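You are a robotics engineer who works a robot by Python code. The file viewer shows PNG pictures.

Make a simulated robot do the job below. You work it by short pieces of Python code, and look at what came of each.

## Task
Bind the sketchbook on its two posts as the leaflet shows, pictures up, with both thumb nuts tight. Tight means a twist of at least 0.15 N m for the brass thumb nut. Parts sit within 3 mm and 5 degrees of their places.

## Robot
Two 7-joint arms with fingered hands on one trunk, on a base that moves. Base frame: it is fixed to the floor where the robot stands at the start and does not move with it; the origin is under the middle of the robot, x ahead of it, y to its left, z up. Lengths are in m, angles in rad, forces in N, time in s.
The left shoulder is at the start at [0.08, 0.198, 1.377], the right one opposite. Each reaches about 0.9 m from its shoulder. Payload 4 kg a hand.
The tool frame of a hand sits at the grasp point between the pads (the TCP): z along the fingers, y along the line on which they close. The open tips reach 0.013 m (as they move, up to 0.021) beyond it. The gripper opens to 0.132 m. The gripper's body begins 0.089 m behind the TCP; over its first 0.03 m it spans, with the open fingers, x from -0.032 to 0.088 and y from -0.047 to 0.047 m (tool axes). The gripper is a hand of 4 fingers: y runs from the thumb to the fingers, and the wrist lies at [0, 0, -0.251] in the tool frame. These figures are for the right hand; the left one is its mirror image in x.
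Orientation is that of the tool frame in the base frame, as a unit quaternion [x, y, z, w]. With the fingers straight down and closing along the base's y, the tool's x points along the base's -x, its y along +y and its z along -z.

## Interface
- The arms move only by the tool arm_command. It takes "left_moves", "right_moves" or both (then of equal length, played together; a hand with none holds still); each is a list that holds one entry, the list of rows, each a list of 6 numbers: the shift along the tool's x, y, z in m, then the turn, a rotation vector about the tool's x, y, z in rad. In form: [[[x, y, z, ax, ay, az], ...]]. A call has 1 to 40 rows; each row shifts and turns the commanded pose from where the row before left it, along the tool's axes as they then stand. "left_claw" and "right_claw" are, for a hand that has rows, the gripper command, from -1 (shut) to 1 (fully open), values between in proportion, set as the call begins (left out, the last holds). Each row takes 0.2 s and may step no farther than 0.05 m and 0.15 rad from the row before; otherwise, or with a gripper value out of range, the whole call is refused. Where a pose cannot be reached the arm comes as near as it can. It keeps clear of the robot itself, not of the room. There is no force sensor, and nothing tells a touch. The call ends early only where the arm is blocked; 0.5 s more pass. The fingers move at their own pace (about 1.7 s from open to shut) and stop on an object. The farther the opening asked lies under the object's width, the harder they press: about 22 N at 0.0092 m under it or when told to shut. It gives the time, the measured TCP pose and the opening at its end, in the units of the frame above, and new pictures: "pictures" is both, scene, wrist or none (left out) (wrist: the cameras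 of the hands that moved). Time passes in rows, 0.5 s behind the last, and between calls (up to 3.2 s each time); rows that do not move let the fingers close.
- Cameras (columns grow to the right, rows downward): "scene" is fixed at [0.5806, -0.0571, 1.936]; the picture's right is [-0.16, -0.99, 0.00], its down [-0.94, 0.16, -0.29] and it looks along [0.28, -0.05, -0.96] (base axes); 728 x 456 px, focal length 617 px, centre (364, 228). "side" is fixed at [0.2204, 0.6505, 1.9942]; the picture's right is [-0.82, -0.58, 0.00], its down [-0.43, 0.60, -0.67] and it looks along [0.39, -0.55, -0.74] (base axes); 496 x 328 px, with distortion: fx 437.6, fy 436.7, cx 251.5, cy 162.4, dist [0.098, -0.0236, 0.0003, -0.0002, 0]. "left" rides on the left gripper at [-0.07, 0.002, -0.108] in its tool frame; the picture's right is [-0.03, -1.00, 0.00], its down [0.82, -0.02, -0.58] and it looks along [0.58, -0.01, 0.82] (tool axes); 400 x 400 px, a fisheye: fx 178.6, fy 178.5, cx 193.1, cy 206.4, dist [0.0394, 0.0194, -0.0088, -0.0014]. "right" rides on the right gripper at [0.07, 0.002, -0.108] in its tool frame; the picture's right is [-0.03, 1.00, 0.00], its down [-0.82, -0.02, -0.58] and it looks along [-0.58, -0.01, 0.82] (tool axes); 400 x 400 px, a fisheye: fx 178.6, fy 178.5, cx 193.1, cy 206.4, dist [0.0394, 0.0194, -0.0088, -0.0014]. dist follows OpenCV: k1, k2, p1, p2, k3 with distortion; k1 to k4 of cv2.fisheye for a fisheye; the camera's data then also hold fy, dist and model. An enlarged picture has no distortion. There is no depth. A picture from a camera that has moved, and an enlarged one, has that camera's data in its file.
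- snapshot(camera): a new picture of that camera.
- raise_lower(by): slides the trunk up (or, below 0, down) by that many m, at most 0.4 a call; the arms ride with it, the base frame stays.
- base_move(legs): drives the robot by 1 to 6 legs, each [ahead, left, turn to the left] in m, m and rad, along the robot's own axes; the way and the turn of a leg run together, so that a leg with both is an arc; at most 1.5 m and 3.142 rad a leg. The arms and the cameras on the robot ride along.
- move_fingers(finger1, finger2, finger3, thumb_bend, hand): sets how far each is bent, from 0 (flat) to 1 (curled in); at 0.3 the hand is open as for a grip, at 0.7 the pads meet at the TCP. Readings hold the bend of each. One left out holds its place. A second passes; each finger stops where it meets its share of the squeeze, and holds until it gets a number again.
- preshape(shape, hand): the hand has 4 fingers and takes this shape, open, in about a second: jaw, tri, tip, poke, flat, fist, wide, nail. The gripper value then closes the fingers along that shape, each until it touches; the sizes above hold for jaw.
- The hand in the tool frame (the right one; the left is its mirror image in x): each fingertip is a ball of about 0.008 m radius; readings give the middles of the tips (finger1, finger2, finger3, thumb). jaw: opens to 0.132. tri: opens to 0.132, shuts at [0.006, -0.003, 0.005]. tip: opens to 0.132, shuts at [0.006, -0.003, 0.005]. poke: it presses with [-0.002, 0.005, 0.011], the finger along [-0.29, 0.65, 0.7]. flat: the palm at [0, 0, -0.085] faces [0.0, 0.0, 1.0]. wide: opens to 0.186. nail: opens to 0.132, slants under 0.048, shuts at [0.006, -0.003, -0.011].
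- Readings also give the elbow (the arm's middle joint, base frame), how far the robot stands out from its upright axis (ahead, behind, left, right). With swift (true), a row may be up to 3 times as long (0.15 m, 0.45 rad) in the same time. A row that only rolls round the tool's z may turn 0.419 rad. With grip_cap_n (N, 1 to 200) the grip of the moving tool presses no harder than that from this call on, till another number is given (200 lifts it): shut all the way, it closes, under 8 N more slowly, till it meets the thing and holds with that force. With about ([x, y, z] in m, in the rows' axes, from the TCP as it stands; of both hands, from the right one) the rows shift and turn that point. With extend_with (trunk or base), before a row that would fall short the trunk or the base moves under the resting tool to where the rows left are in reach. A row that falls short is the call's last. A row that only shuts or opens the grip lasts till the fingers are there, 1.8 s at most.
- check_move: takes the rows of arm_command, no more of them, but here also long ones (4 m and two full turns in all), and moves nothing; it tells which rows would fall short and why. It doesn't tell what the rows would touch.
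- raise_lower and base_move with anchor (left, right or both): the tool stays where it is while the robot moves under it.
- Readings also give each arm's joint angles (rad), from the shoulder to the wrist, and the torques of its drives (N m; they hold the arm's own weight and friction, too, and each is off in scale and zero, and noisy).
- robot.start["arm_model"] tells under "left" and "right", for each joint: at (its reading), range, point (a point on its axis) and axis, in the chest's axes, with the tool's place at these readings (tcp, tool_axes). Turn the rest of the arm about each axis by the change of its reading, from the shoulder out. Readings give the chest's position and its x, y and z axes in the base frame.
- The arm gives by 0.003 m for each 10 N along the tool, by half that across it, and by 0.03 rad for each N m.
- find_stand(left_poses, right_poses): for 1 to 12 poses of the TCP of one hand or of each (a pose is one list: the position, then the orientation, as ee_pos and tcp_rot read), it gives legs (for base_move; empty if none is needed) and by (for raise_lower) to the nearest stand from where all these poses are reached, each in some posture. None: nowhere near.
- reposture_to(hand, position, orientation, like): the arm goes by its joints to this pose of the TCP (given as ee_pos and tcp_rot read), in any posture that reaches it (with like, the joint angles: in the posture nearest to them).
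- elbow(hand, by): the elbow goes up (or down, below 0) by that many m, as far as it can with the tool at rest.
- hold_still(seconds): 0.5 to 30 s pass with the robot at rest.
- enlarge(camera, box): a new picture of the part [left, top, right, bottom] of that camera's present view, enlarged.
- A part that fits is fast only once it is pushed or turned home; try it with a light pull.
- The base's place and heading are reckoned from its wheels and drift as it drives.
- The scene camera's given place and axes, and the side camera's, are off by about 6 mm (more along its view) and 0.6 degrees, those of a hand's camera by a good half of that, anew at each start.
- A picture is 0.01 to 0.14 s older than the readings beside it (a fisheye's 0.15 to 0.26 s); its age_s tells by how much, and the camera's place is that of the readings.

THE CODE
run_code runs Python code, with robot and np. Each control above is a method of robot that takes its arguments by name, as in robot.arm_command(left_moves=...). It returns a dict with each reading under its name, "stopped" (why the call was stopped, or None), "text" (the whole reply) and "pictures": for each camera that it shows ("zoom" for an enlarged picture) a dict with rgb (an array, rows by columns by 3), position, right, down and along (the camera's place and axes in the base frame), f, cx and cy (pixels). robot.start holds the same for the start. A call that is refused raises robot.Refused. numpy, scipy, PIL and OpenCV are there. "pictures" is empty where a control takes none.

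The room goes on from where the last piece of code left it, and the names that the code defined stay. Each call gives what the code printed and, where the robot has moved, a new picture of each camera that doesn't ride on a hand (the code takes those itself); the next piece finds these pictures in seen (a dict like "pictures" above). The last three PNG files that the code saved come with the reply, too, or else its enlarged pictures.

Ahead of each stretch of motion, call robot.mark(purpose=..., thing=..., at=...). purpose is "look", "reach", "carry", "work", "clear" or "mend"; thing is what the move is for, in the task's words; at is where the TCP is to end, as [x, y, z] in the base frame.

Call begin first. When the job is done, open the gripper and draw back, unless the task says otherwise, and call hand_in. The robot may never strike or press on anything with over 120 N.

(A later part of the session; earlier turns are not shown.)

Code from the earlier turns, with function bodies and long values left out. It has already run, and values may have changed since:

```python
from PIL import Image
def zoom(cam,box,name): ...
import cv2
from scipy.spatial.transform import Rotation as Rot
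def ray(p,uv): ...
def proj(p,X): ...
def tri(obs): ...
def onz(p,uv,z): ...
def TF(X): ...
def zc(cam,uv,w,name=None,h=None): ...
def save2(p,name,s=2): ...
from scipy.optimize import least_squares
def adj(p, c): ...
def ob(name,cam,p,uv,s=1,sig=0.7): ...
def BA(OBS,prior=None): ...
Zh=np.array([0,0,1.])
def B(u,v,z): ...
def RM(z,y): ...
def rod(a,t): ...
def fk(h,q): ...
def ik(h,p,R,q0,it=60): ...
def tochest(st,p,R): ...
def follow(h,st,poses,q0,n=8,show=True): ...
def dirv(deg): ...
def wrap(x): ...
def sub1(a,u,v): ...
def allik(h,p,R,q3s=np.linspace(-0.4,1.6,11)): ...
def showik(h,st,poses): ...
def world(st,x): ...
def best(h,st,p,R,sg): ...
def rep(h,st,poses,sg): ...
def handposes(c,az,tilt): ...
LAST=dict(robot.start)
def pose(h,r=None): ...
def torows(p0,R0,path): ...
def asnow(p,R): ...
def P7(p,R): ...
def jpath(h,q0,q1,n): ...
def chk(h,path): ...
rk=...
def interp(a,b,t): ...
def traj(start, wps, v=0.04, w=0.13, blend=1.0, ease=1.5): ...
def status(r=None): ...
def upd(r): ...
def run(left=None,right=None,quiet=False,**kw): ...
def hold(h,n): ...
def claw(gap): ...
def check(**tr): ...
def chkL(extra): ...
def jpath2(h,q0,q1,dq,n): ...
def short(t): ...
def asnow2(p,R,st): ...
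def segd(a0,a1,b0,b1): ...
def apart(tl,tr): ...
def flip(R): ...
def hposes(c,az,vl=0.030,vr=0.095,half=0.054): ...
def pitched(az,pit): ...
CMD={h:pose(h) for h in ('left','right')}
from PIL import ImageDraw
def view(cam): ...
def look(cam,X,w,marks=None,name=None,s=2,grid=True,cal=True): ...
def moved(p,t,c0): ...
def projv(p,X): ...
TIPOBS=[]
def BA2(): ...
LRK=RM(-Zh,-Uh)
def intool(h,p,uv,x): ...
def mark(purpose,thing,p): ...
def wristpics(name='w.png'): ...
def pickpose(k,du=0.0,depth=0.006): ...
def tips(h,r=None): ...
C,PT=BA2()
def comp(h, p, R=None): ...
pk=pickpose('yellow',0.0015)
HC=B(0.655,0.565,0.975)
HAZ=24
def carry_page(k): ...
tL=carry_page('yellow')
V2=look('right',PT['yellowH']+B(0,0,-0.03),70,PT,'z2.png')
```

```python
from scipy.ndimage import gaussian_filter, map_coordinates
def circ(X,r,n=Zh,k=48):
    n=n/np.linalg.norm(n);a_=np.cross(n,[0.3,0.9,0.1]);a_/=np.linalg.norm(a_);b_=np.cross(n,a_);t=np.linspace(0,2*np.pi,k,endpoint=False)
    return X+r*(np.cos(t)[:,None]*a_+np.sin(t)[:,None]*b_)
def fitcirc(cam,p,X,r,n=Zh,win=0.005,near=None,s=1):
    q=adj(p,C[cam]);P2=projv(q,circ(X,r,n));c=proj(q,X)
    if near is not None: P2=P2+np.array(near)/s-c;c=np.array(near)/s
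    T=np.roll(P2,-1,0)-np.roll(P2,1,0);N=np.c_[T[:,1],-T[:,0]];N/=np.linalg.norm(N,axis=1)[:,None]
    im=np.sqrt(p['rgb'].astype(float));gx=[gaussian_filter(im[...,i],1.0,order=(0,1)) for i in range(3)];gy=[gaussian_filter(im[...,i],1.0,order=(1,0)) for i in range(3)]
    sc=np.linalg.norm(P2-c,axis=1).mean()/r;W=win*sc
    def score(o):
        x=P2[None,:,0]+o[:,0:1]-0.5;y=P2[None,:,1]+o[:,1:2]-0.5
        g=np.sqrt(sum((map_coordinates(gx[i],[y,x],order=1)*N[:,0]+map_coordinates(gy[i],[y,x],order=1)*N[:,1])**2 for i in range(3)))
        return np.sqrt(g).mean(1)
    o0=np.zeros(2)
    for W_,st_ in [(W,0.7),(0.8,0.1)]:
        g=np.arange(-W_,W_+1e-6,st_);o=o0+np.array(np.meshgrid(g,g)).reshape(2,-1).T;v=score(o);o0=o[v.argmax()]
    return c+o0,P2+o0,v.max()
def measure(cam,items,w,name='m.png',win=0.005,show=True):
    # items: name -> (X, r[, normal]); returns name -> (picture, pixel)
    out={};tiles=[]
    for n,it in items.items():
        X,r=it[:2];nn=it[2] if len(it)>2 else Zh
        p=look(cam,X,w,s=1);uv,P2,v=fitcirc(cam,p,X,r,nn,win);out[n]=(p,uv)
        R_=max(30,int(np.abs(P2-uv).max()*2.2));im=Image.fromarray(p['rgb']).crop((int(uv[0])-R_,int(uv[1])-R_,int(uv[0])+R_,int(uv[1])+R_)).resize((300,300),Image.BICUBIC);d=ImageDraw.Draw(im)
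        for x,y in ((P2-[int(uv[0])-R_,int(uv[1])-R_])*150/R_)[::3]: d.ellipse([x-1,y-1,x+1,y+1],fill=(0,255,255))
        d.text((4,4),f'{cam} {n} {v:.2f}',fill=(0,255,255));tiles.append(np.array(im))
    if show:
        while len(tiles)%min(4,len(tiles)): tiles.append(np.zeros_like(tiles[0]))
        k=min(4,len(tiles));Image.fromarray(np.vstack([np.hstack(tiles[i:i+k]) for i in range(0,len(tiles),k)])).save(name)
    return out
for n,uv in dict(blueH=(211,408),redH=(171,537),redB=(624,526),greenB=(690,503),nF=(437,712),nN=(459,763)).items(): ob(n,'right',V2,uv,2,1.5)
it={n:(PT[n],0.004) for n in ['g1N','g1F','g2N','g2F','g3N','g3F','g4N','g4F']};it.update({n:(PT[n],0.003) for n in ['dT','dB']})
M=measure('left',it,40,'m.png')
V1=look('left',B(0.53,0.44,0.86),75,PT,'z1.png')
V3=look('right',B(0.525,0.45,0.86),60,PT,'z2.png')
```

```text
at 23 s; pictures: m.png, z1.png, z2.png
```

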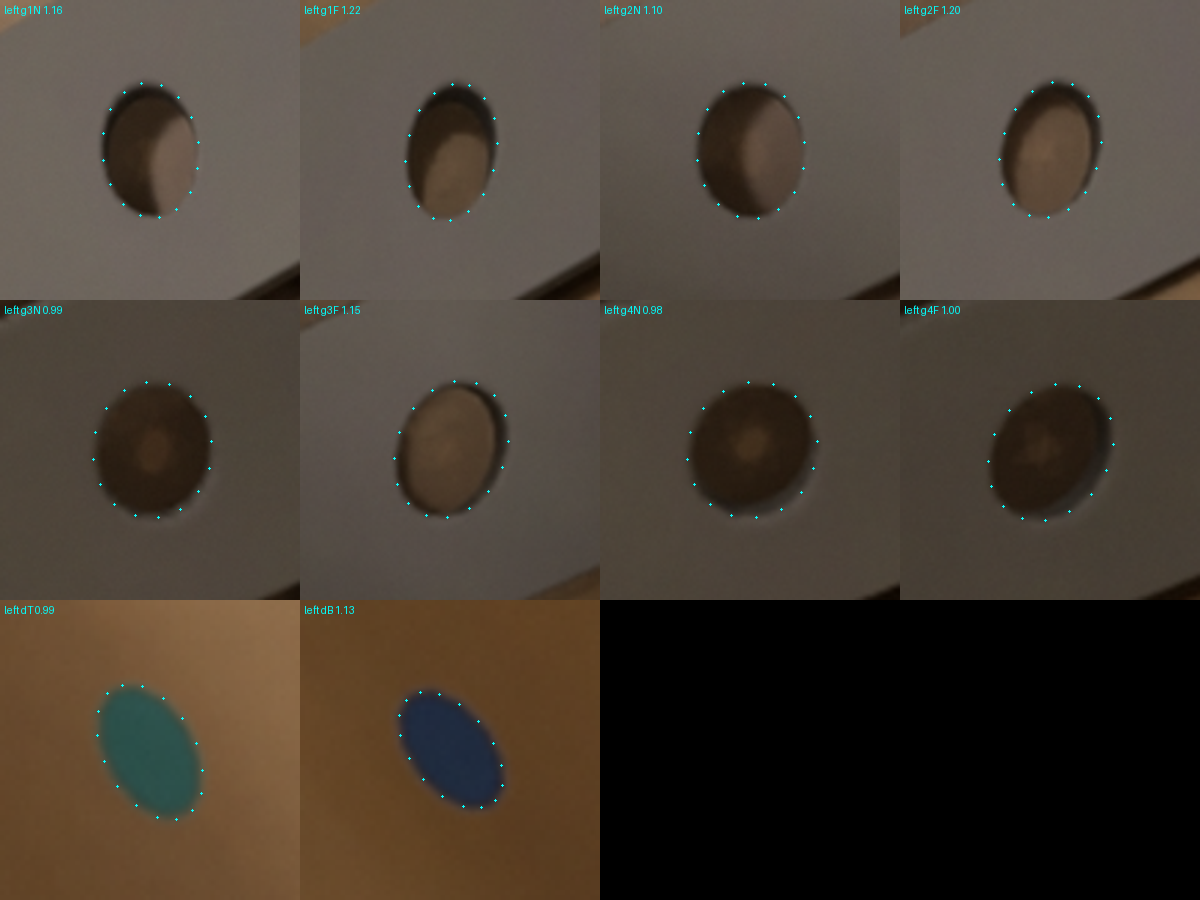

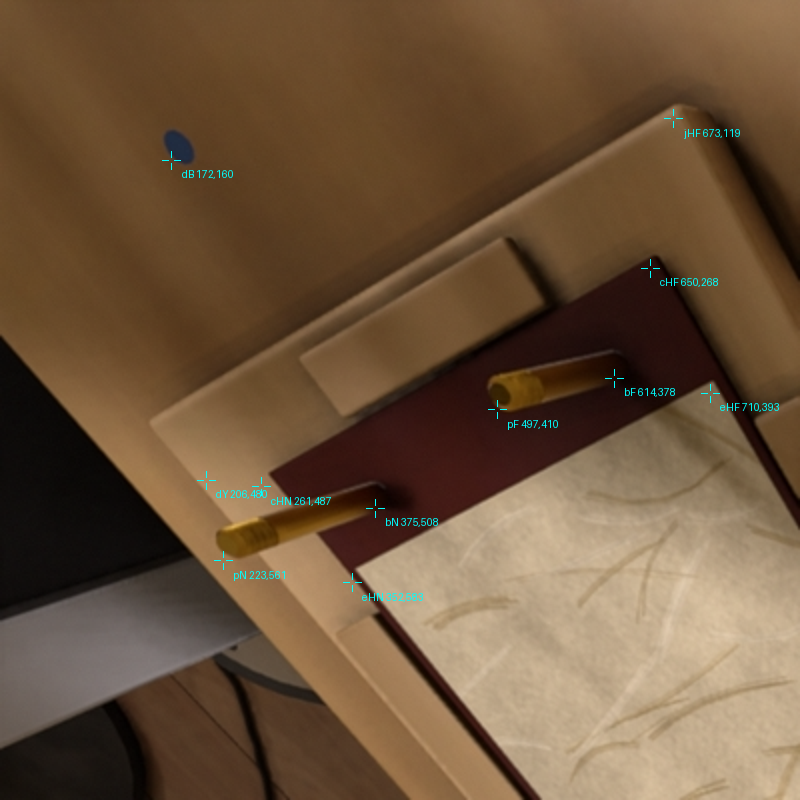

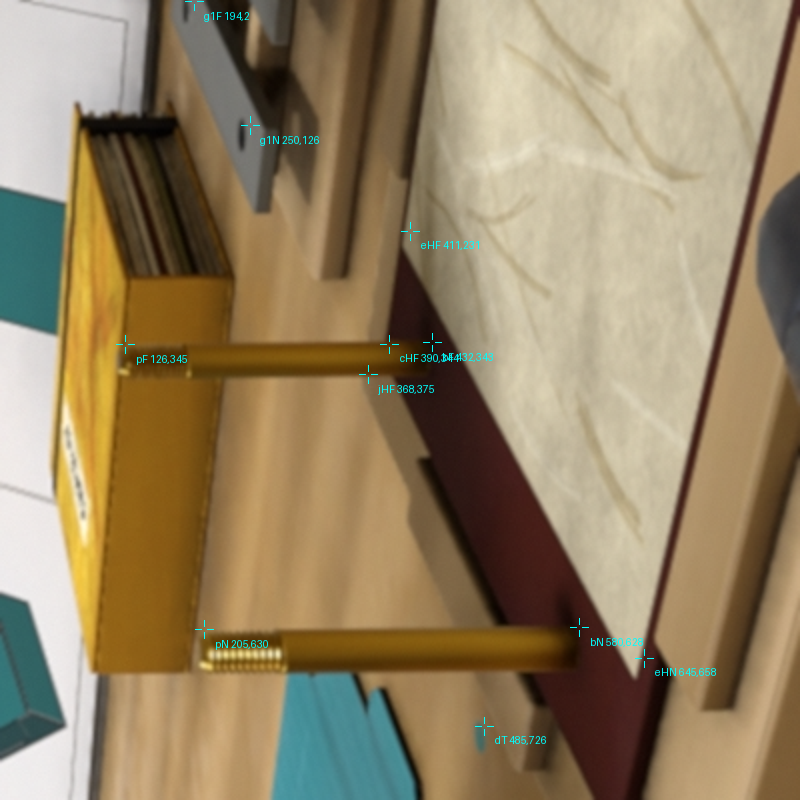

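```python
import glob
fs=sorted(glob.glob('*scene*.png'));print(fs[-8:],len(glob.glob('*')))
def g(f): return cv2.cvtColor(np.array(Image.open(f).convert('RGB')),cv2.COLOR_RGB2GRAY).astype(np.float32)
ref=g(fs[-1])
for f in fs[-9:]:
    A=g(f);w_=np.eye(2,3,dtype=np.float32)
    try:
        cc,w_=cv2.findTransformECC(ref[345:415,428:500],A[345:415,428:500],w_,cv2.MOTION_TRANSLATION);print(f,round(cc,3),w_[:,2])
    except Exception as e: print(f,'x')
print(LAST['robot x, y, heading'],LAST['chest axes'])
```

```text
[] 8
Traceback (most recent call last):
  File "code43", line 5, in <module>
    ref=g(fs[-1])
          ~~^^^^
IndexError: list index out of range
at 23 s; pictures: none, as the robot has not moved
```

```python
for n,(p,uv) in M.items(): ob(n,'left',p,uv,1,0.7)
for n,uv in dict(pF=(501,394),pN=(225,543),cHF=(656,255),cHN=(269,473),eHF=(715,381),eHN=(355,569)).items(): ob(n,'left',V1,uv,2,1.0)
for n,uv in dict(pF=(119,361),pN=(196,653),eHN=(636,680),eHF=(403,246),dT=(481,738),g1N=(242,135)).items(): ob(n,'right',V3,uv,2,1.2)
C,PT=BA2();print(C)
for k in ['yellow','cover']: print(k,TF(PT[k+'H']),TF(PT[k+'E']))
for n in ['pF','pN','cHN','dB']: print(n,TF(PT[n]))
for c,p,Y,uv,s in TIPOBS: print(c,(proj(adj(p,C[c]),Y)-uv).round(1))
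```

```text
cost 49.4 472 T [-0.0056 -0.0032 -0.     -0.0001 -0.0001 -0.0015] maxres 2.8
view noise [[-0.3  0.  -0.3  0.5 -0.6 -0.7]
 [ 0.2  0.2  0.5 -0.9  0.2  0.1]
 [ 0.2 -0.4  0.2  0.6  0.8  0.7]
 [ 0.1  1.4 -0.4 -0.3  0.2 -1.5]]
{'scene': array([-0.0001,  0.0021,  0.0042,  0.0042, -0.005 ,  0.0082]), 'side': array([-0.0003,  0.0024, -0.008 , -0.0092,  0.0081,  0.0008]), 'left': array([-0.0019,  0.0021,  0.0012, -0.0019, -0.0082, -0.003 ]), 'right': array([-0.0002, -0.0022, -0.0015, -0.0032, -0.0019, -0.0009])}
yellow [0.5489 0.6639 0.9355] [0.5489 0.8174 0.9355]
cover [0.5116 0.6607 0.9416] [0.5115 0.8207 0.9416]
pF [0.5599 0.4332 0.891 ]
pN [0.4876 0.4331 0.8911]
cHN [0.466  0.4191 0.8396]
dB [0.4869 0.3593 0.8188]
left [1.2 0.8]
side [ 0.3 -1.7]
left [-0.9 -4.4]
side [0.1 0.5]
left [ 0.2 -3.4]
side [-0.2  1.8]
left [-1.1  2. ]
side [-0.  -0.8]
at 23 s; pictures: none, as the robot has not moved
```

```python
def pose(h,r=None):
    r=r or LAST
    return np.array(r[h+'_ee_pos']),Rot.from_quat(r[h+'_tcp_rot']).as_matrix()
PG={k:PT[k+'H'].copy() for k in rk}
PG['yellow']+=B(0,-0.002,0);PG['cover']+=B(-0.003,0,0)
def pickpose(k,du=0.0,depth=0.012): return PG[k]+B(du,0.030,0.005-depth)
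pk=pickpose('yellow',0.002)
mark('mend','yellow page',pk)
p1,R1=comp('left',pk+0.02*Zh,LRK)
r=run(left=traj(CMD['left'],[(p1+B(0.005,-0.015,0.03),R1),(p1,R1,0.015)],v=0.035),left_claw=claw(0.0125))
V1=look('left',pk+B(0,0,-0.0),120,{'Y':PG['yellow'],'G':PG['green'],'C':PG['cover']},'z1.png')
V2=look('right',pk+B(0,0,0.01),60,{'Y':PG['yellow'],'t0':tips('left')[0],'t1':tips('left')[1]},'z2.png')
```

```text
left at [0.5515 0.6926 0.9486] off mm [ 0.7 -2.4  0.5] rot [ 0.0006 -0.0024 -0.0042] gap 0.0129 q [-0.43  0.26  1.04  0.42  0.73 -2.12 -1.36] elb [0.4  0.43 1.2 ]
right at [0.376  0.5747 0.9512] off mm [ 1.  -0.3  1.2] rot [ 0.0021 -0.001  -0.0069] gap 0.1308 q [-0.92 -1.04  0.57  1.6   0.63  0.71  2.24] elb [-0.12  0.61  1.12]
t 25.5 chest [0.3177, -0.19, 1.365] stopped None
at 25 s; pictures: scene, side, z1.png, z2.png
```

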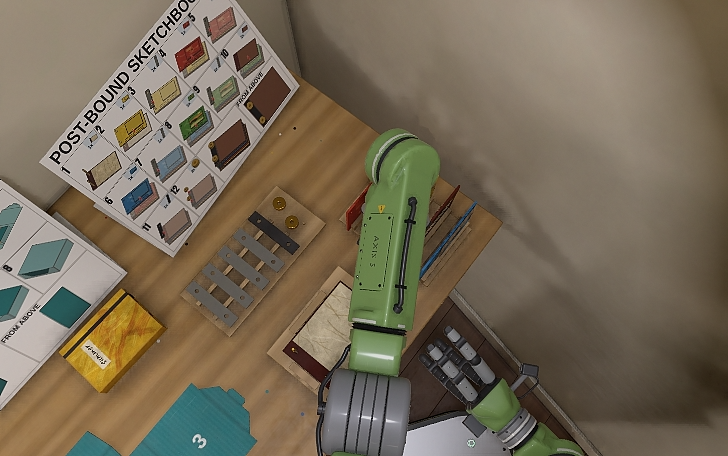

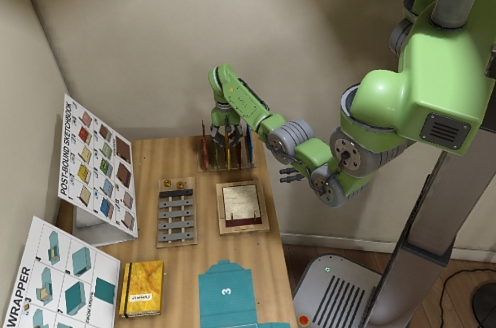

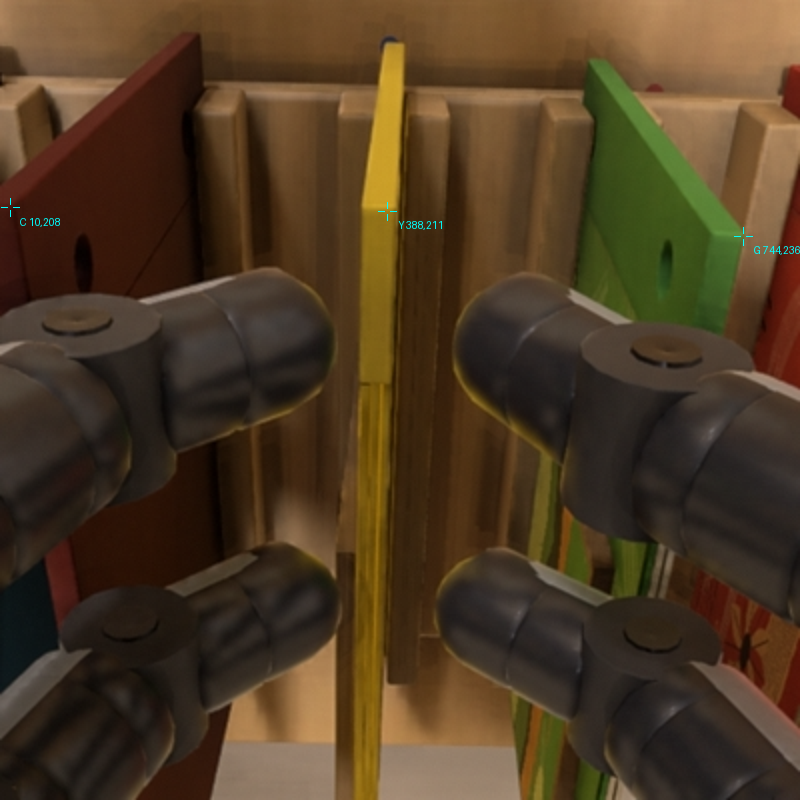

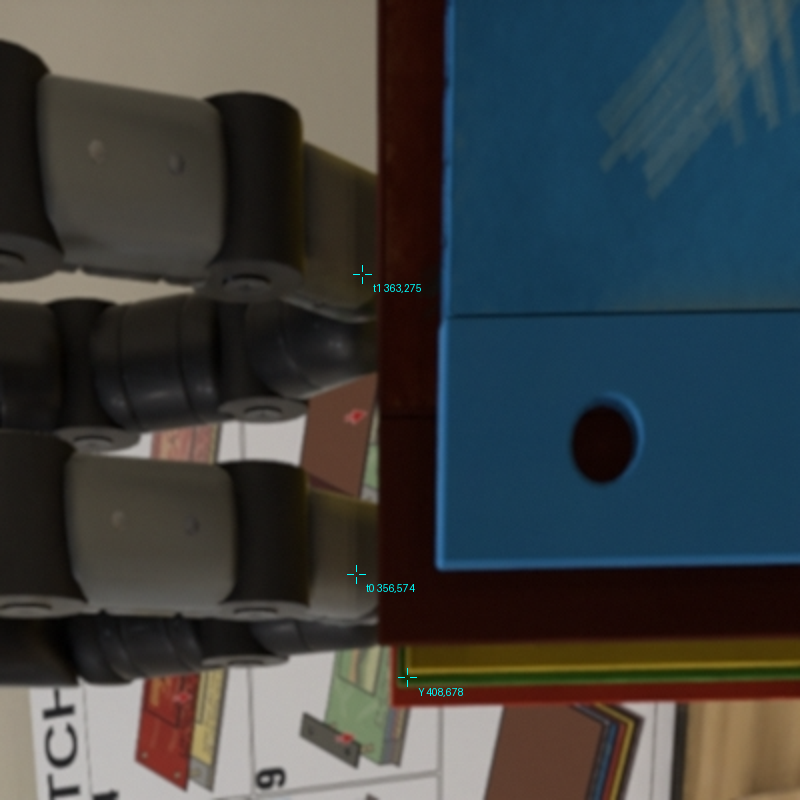

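```python
p0,R0=CMD['left']
mark('reach','yellow page',pk)
r=run(left=traj(CMD['left'],[(p0+B(0,0,-0.012),R0),(p0+B(0.001,0,-0.020),R0)],v=0.007),quiet=True);print(TF(pose('left')[0]))
Va=look('left',pk,120,None,'z1.png')
r=run(left=hold('left',1),left_claw=-1.0,grip_cap_n=12,quiet=True);print(TF(pose('left')[0]),r['left_finger_gap'],r['left_fingertips'])
Vb=look('left',pk,120,None,'z1.png');Wb=look('right',pk+B(0,0,0.0),60,None)
mark('carry','yellow page',pk+0.008*Zh)
r=run(left=traj(CMD['left'],[(CMD['left'][0]+0.008*Zh,R0)],v=0.004));print(r['left_finger_gap'],r['left_fingertips'])
Vc=look('left',pk+0.008*Zh,120,None,'z1.png');Wc=look('right',pk+B(0,0,0.0),60,None)
Image.fromarray(np.hstack([Va['rgb'],Vb['rgb'],Vc['rgb']])).save('z1.png');Image.fromarray(np.hstack([np.array(Wb['im']),np.array(Wc['im'])])).save('z2.png')
```

```text
[0.5514 0.6925 0.9287]
[0.5514 0.6924 0.9284] 0.0 [[-0.0181, 0.008, 0.0049], [0.0181, 0.0082, 0.0054], [0.0179, -0.0079, 0.0048], [-0.0175, -0.0067, 0.0059]]
left at [0.5523 0.6926 0.9358] off mm [ 0.5 -2.3 -0.3] rot [ 0.0006 -0.0024  0.0003] gap 0.0 q [-0.42  0.26  1.    0.42  0.71 -2.08 -1.39] elb [0.4  0.42 1.19]
right at [0.3759 0.5745 0.9513] off mm [ 0.9 -0.5  1.3] rot [ 0.0021 -0.001  -0.0069] gap 0.1308 q [-0.92 -1.04  0.57  1.6   0.63  0.71  2.24] elb [-0.12  0.61  1.12]
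t 29.5 chest [0.3175, -0.1899, 1.365] stopped None
0.0 [[-0.0175, 0.0075, 0.0047], [0.0175, 0.0078, 0.0053], [0.0179, -0.0079, 0.0048], [-0.0175, -0.0067, 0.0059]]
at 30 s; pictures: scene, side, z1.png, z2.png
```

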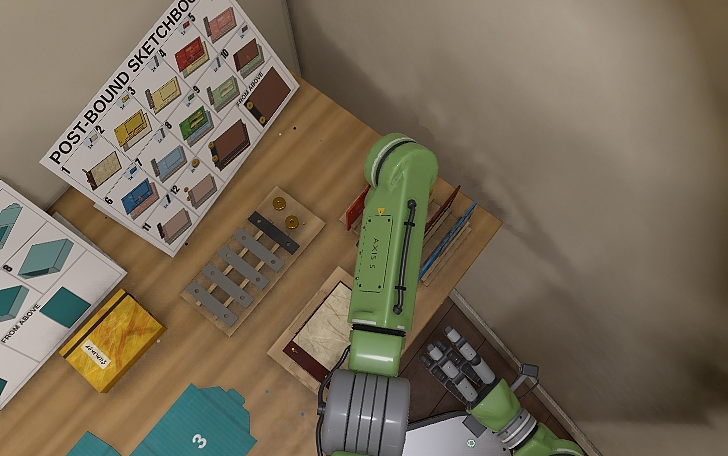

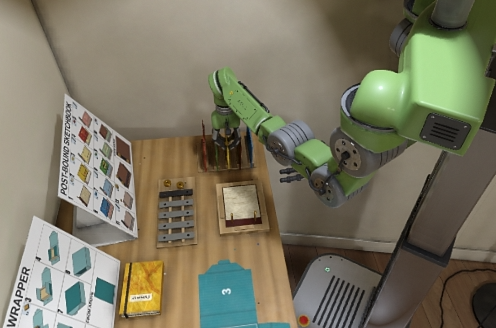

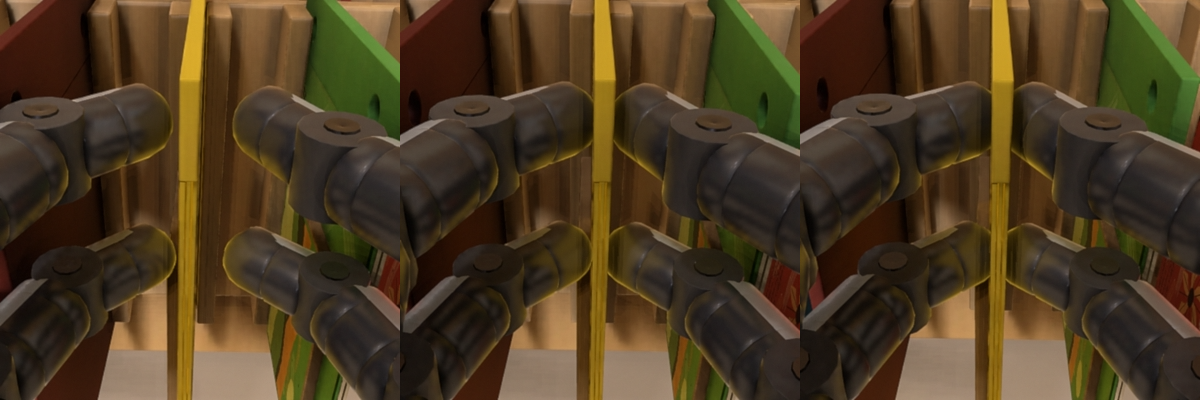

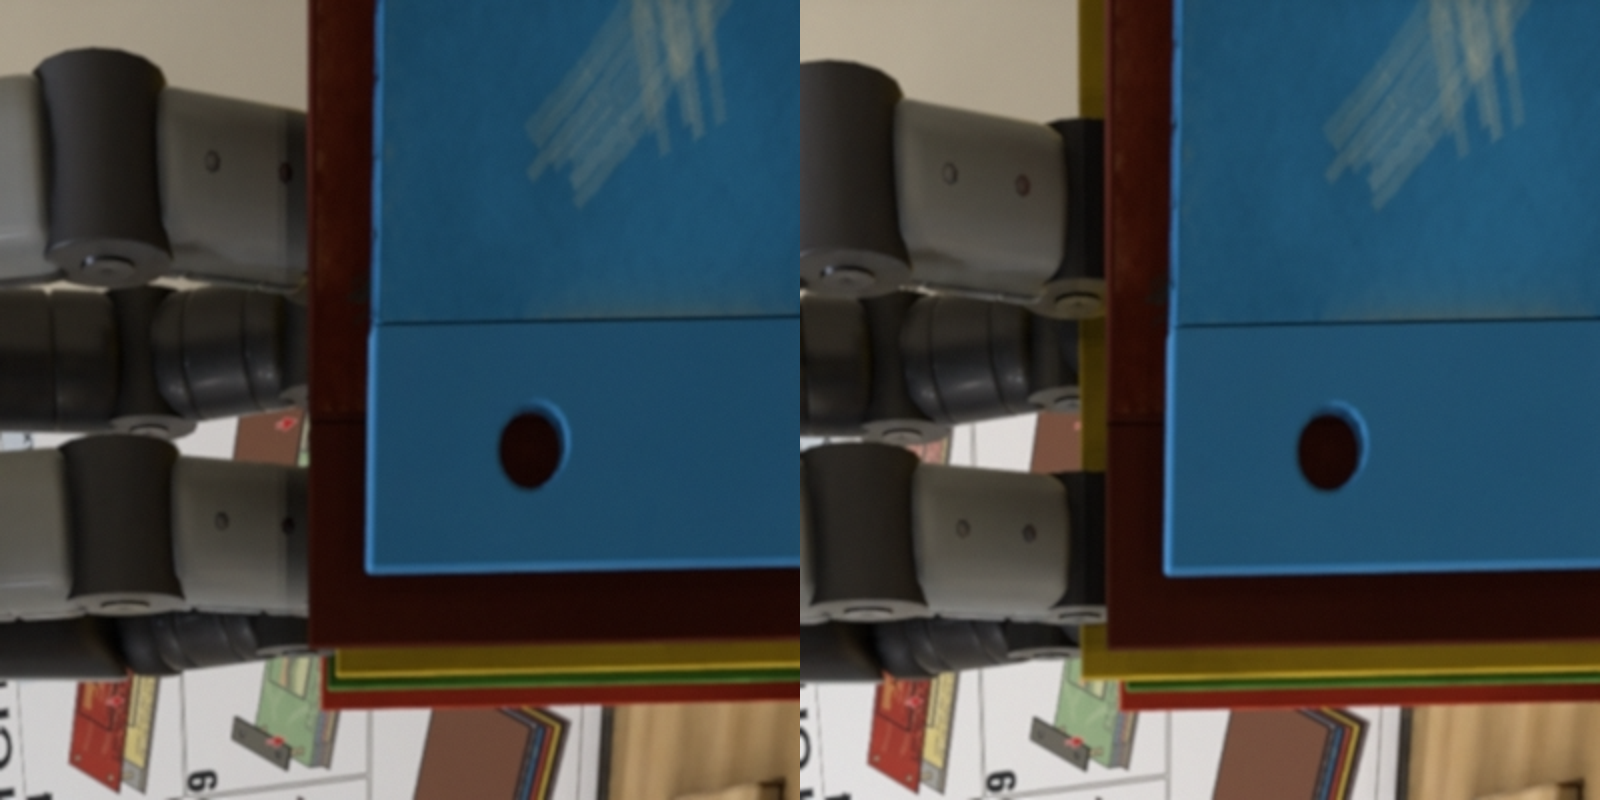

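```python
def carry_page(k,HPl):
    p0,R0=CMD['left'];end=comp('left',*HPl)
    wps=[(p0+B(0,-0.002,0.018),R0,0.01),(p0+B(0.002,-0.10,0.052),R0),(p0+B(0.012,-0.168,0.070),R0),end]
    return traj(CMD['left'],wps,v=0.028,w=0.08,ease=2)
def hposes(c,az,vl=0.030,vr=0.095,half=0.054):
    d=dirv(az);e=dirv(az+90)
    return (c+(vl-0.0765)*e+(half-0.007)*Zh,RM(-Zh,-d)),(c+(vr-0.0765)*e-0.005*d,RM(d,-Zh))
HP=hposes(HC,HAZ)
tL=carry_page('yellow',HP[0]);print(len(tL))
mark('carry','yellow page',tL[-1][0])
r=run(left=tL);print(r['left_fingertips'])
a,b=wristpics()
```

```text
16
left at [0.6744 0.521  1.0221] off mm [ 1.  -3.8 -0.2] rot [-0.001  -0.0013 -0.0025] gap 0.0 q [-0.01  0.04  1.32  0.58  1.02 -2.54 -1.91] elb [0.43 0.34 1.19]
right at [0.3764 0.5726 0.9498] off mm [ 1.4 -2.4 -0.2] rot [ 0.0021 -0.001  -0.0069] gap 0.1308 q [-0.92 -1.05  0.58  1.6   0.64  0.71  2.22] elb [-0.12  0.61  1.11]
t 33.3 chest [0.3167, -0.1911, 1.3611] stopped None
[[-0.0177, 0.0079, 0.0049], [0.0175, 0.0078, 0.0053], [0.0184, -0.008, 0.0038], [-0.0175, -0.0067, 0.0059]]
at 33 s; pictures: scene, side, w.png
```

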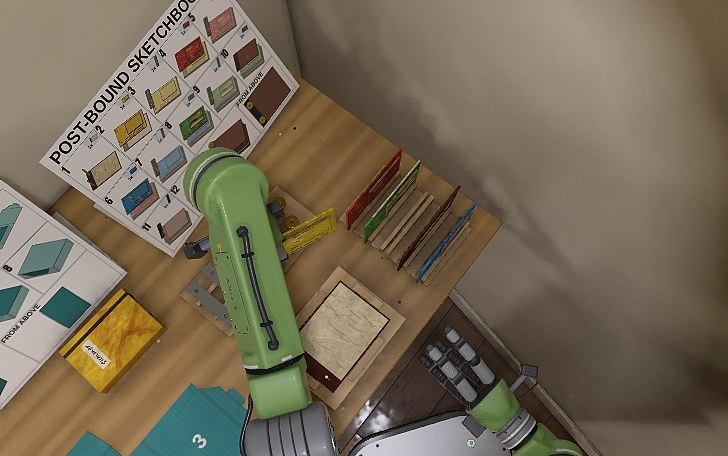

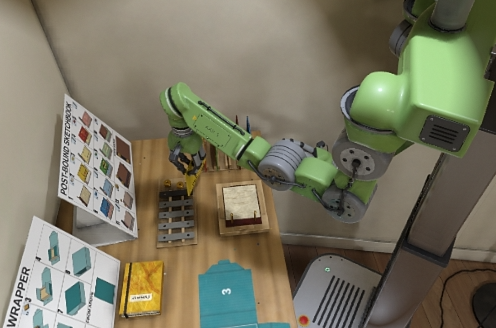

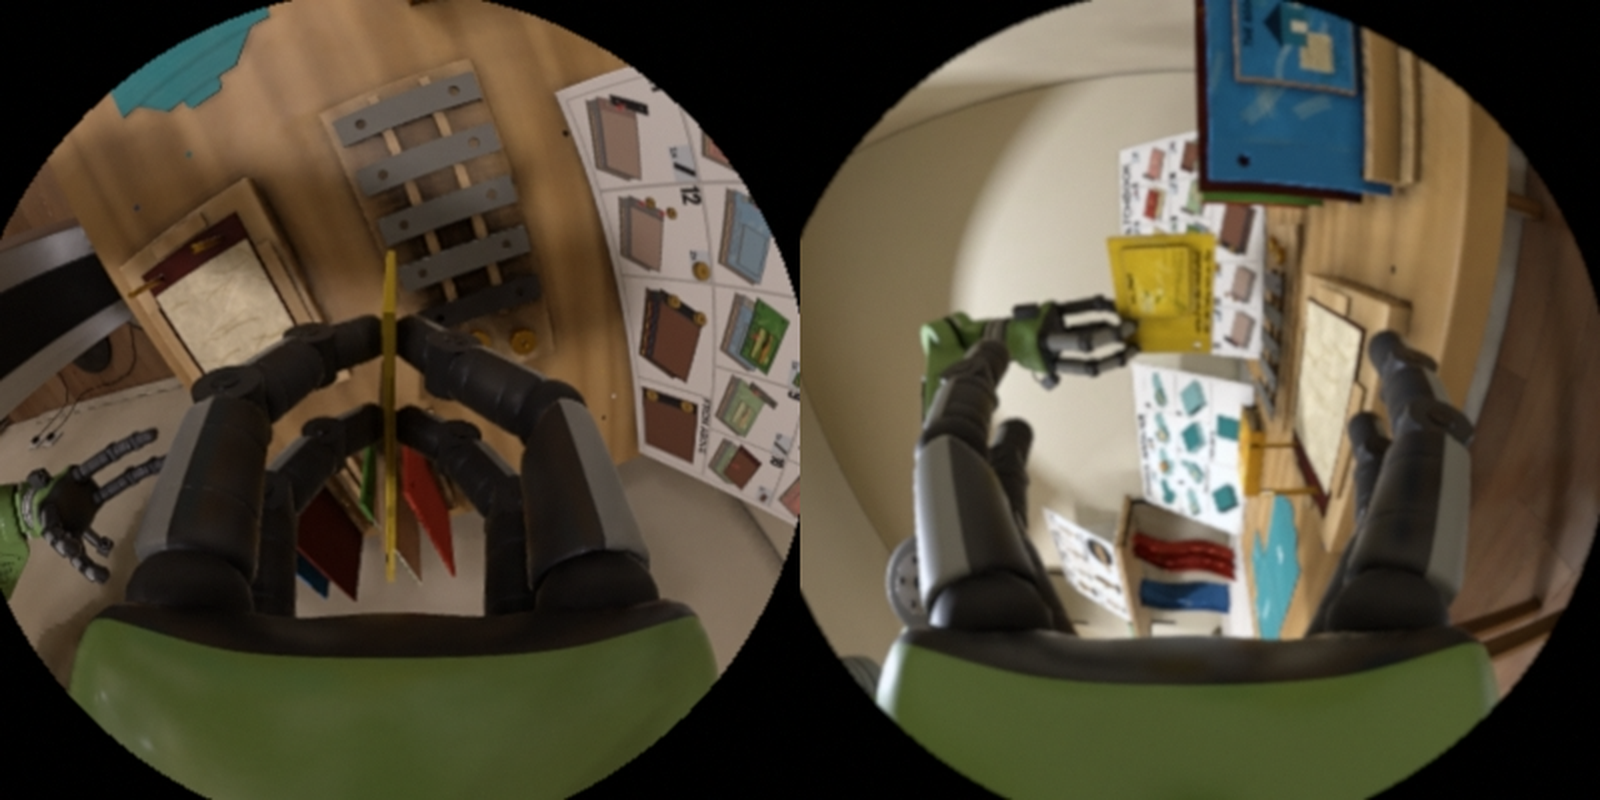

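```python
DIM={k:dict(L=0.153,H=0.108,t=0.004,hx=0.0108) for k in rk};DIM['cover']=dict(L=0.160,H=0.114,t=0.004,hx=0.014)
def pagepts(k):
    D=DIM[k];L,H,t=D['L'],D['H'],D['t']/2   # page axes: x hinge->fore, y bottom->top, z picture side; origin: between the holes
    x0=-D['hx']
    return {'TH':np.array([x0,H/2,t]),'BH':np.array([x0,-H/2,t]),'TE':np.array([x0+L,H/2,t]),'BE':np.array([x0+L,-H/2,t]),'hF':np.array([0,0.036,t]),'hN':np.array([0,-0.036,t])}
def page_from_left(k,vl=0.030,depth=0.012):
    p,R=pose('left');Rp=np.array([R[:,0],-R[:,2],R[:,1]]).T;D=DIM[k]
    return p+Rp@np.array([-vl+D['hx'],-D['H']/2+depth-0.005,0]),Rp
def pw(k,T): return {n:T[0]+T[1]@x for n,x in pagepts(k).items()}
VR=0.086
def right_on_page(T,zoff=0.001): return T[0]+T[1]@np.array([VR,0,zoff]),RM(-T[1][:,2],-T[1][:,1])
Tp=page_from_left('yellow');print(np.linalg.det(Tp[1]))
pg,Rg=right_on_page(Tp)
pre=comp('right',pg-0.035*Rg[:,2],Rg)
mid=interp(CMD['right'],pre,0.5)
tR=traj(CMD['right'],[(mid[0]+0.012*Zh,mid[1]),pre],v=0.04)
print(len(tR),check(right=tR))
mark('reach','yellow page',pg)
r=run(right=tR)
Tp=page_from_left('yellow');W=pw('yellow',Tp)
V1=look('right',Tp[0]+Tp[1]@np.array([0.065,0,0]),190,W,'z1.png')
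V2=look('scene',pg,130,W,'z2.png')
V3=look('side',pg,80,W,'z3.png')
```

```text
0.9999999999999992
8 every row is in reach
right 
left at [0.6745 0.52   1.0218] off mm [ 1.1 -4.8 -0.5] rot [-0.0014  0.0015 -0.0025] gap 0.0 q [-0.01  0.04  1.33  0.58  1.02 -2.54 -1.9 ] elb [0.43 0.35 1.19]
right at [0.6129 0.5684 0.9762] off mm [-0.1 -1.6  0.8] rot [-0.0002  0.0007 -0.0051] gap 0.1308 q [-0.91 -0.35  0.76  1.    1.15  0.83  1.61] elb [0.1  0.55 1.06]
t 36.2 chest [0.3179, -0.1895, 1.3609] stopped None
at 36 s; pictures: scene, side, z1.png, z2.png, z3.png
```

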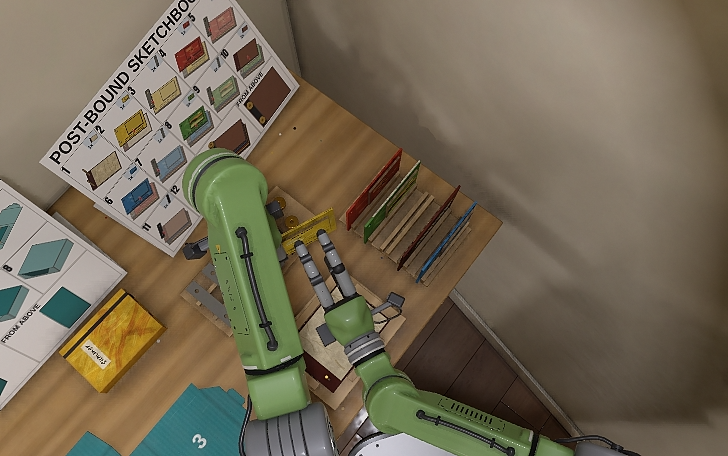

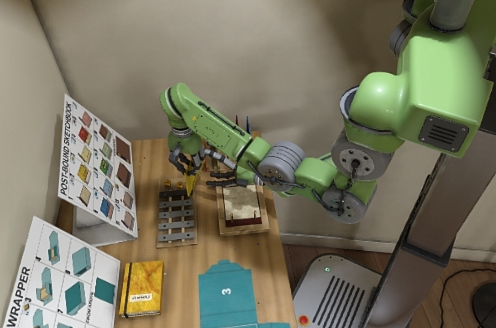

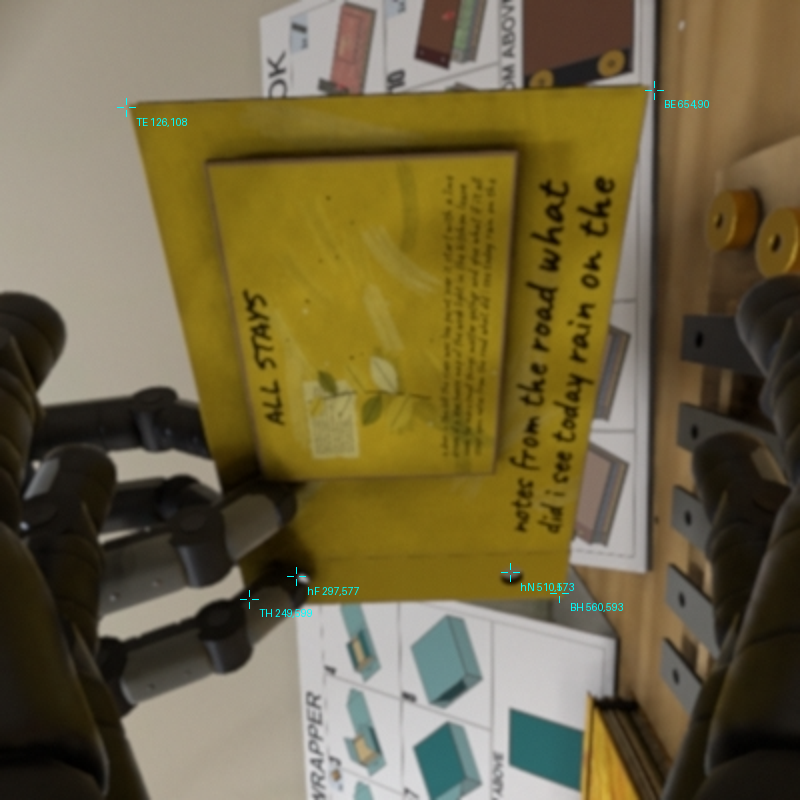

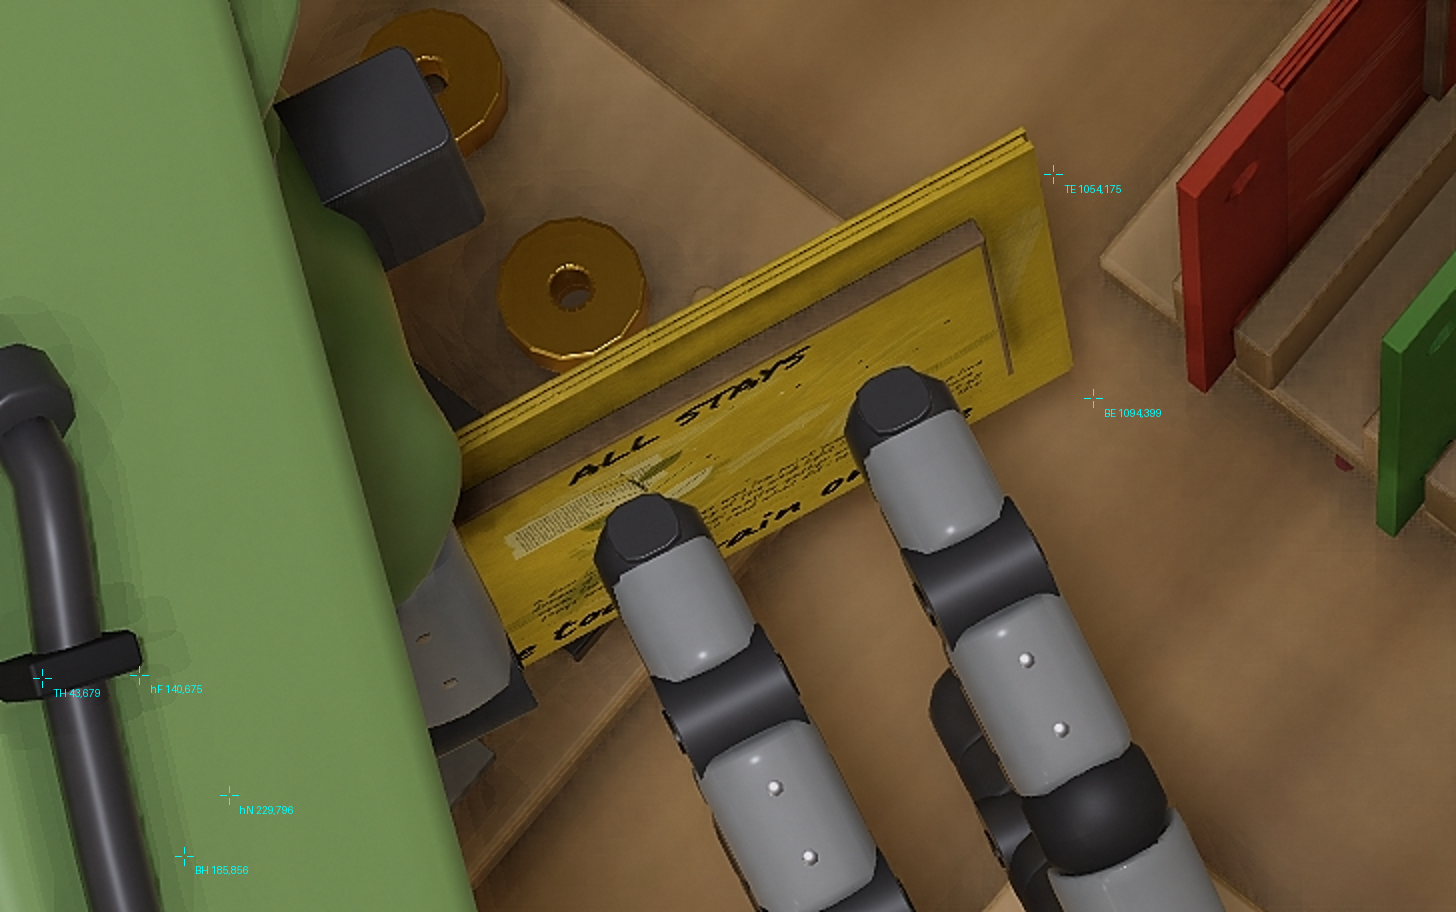

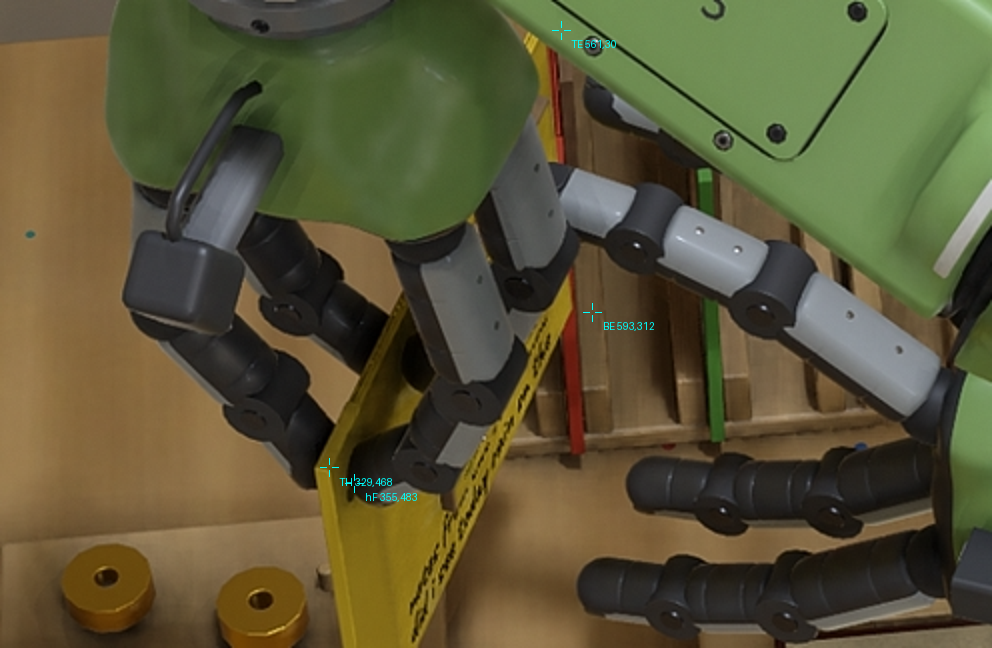

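```python
def fitpose(T0,model,obs,sig=(0.004,0.06),verbose=True):
    # obs: (cam,picture,name,pixel,scale,sigma px)
    qs=[adj(o[1],C[o[0]]) for o in obs]
    def T(x): return T0[0]+x[:3],T0[1]@Rot.from_rotvec(x[3:]).as_matrix()
    def res(x):
        p,R=T(x);return np.r_[np.concatenate([(proj(q,p+R@model[o[2]])-np.array(o[3])/o[4])/o[5] for q,o in zip(qs,obs)]),x[:3]/sig[0],x[3:]/sig[1]]
    s=least_squares(res,np.zeros(6),x_scale=0.001)
    if verbose: print('shift mm',(TF(s.x[:3])*1000).round(1),'turn deg',np.degrees(s.x[3:]).round(2),'res',s.fun[:-6].round(1))
    return T(s.x)
m=pagepts('yellow')
oR=[('right',V1,'TE',(135,103),2,0.7),('right',V1,'BE',(646,86),2,0.7),('right',V1,'BH',(561,600),2,0.7),('right',V1,'hN',(512,577),2,0.7)]
oS=[('scene',V2,'TE',(1033,145),2,3),('scene',V2,'BE',(1072,367),2,3),('side',V3,'TH',(329,470),2,2)]
Ta=fitpose(Tp,m,oR);Tb=fitpose(Tp,m,oS);Tc=fitpose(Tp,m,oR+oS)
for T in (Tp,Ta,Tb,Tc): print(TF(right_on_page(T)[0]))
for t in tips('right'): print(proj(adj(V2,C['scene']),t)*2,proj(adj(V3,C['side']),t)*2,proj(adj(V1,C['right']),t)*2)
print(LAST['right_fingertips'])
```

```text
shift mm [-1.6 -0.4  0.1] turn deg [-1.11  2.75  0.12] res [ 0.   0.1  0.1  0.   0.6 -0.3 -0.7  0.1]
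shift mm [ 0.8 -0.3 -0.1] turn deg [ 0.46  2.02 -0.  ] res [-0.   0.   0.1  0.  -0.  -0. ]
shift mm [-1.4 -0.5  0. ] turn deg [-0.67  2.79  0.07] res [ 0.3  0.5 -0.1  0.5  0.5 -0.8 -0.7 -0.2  0.1 -1.2  1.4  0.8  1.5 -0.3]
[0.6464 0.5809 0.9751]
[0.6487 0.5821 0.9753]
[0.65   0.5818 0.975 ]
[0.6488 0.582  0.9752]
[979.5276 705.412 ] [654.3931 480.8074] [766.6339 314.6116]
[769.5222 810.9984] [606.743  578.7412] [713.6515 459.4904]
[660.3006 552.2122] [561.3105 194.8299] [ 77.6657 472.4124]
[901.1211 430.8199] [612.6441  95.3022] [ 23.1864 333.7322]
[[0.0183, 0.0744, 0.005], [-0.0176, 0.0738, 0.0049], [-0.0183, -0.0742, 0.0051], [0.0174, -0.0738, 0.0054]]
at 36 s; pictures: none, as the robot has not moved
```

```python
pg,Rg=right_on_page(Tc)
mark('reach','yellow page',pg)
r=run(right=traj(CMD['right'],[comp('right',pg,Rg)],v=0.012,w=0.03))
W=pw('yellow',Tc)
V2=look('scene',pg,110,W,'z2.png')
V1=look('right',Tp[0]+Tp[1]@np.array([0.075,0,0]),230,W,'z1.png')
```

```text
left at [0.6748 0.52   1.0217] off mm [ 1.4 -4.8 -0.6] rot [-0.0014  0.0015 -0.0025] gap 0.0 q [-0.01  0.04  1.33  0.58  1.02 -2.54 -1.9 ] elb [0.43 0.35 1.19]
right at [0.6501 0.583  0.9743] off mm [ 1.1 -0.6 -0.1] rot [ 0.0033  0.0056 -0.0075] gap 0.1308 q [-0.81 -0.25  0.72  0.94  1.15  0.68  1.69] elb [0.13 0.55 1.07]
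t 37.7 chest [0.3182, -0.1892, 1.3609] stopped None
at 38 s; pictures: scene, side, z2.png, z1.png
```

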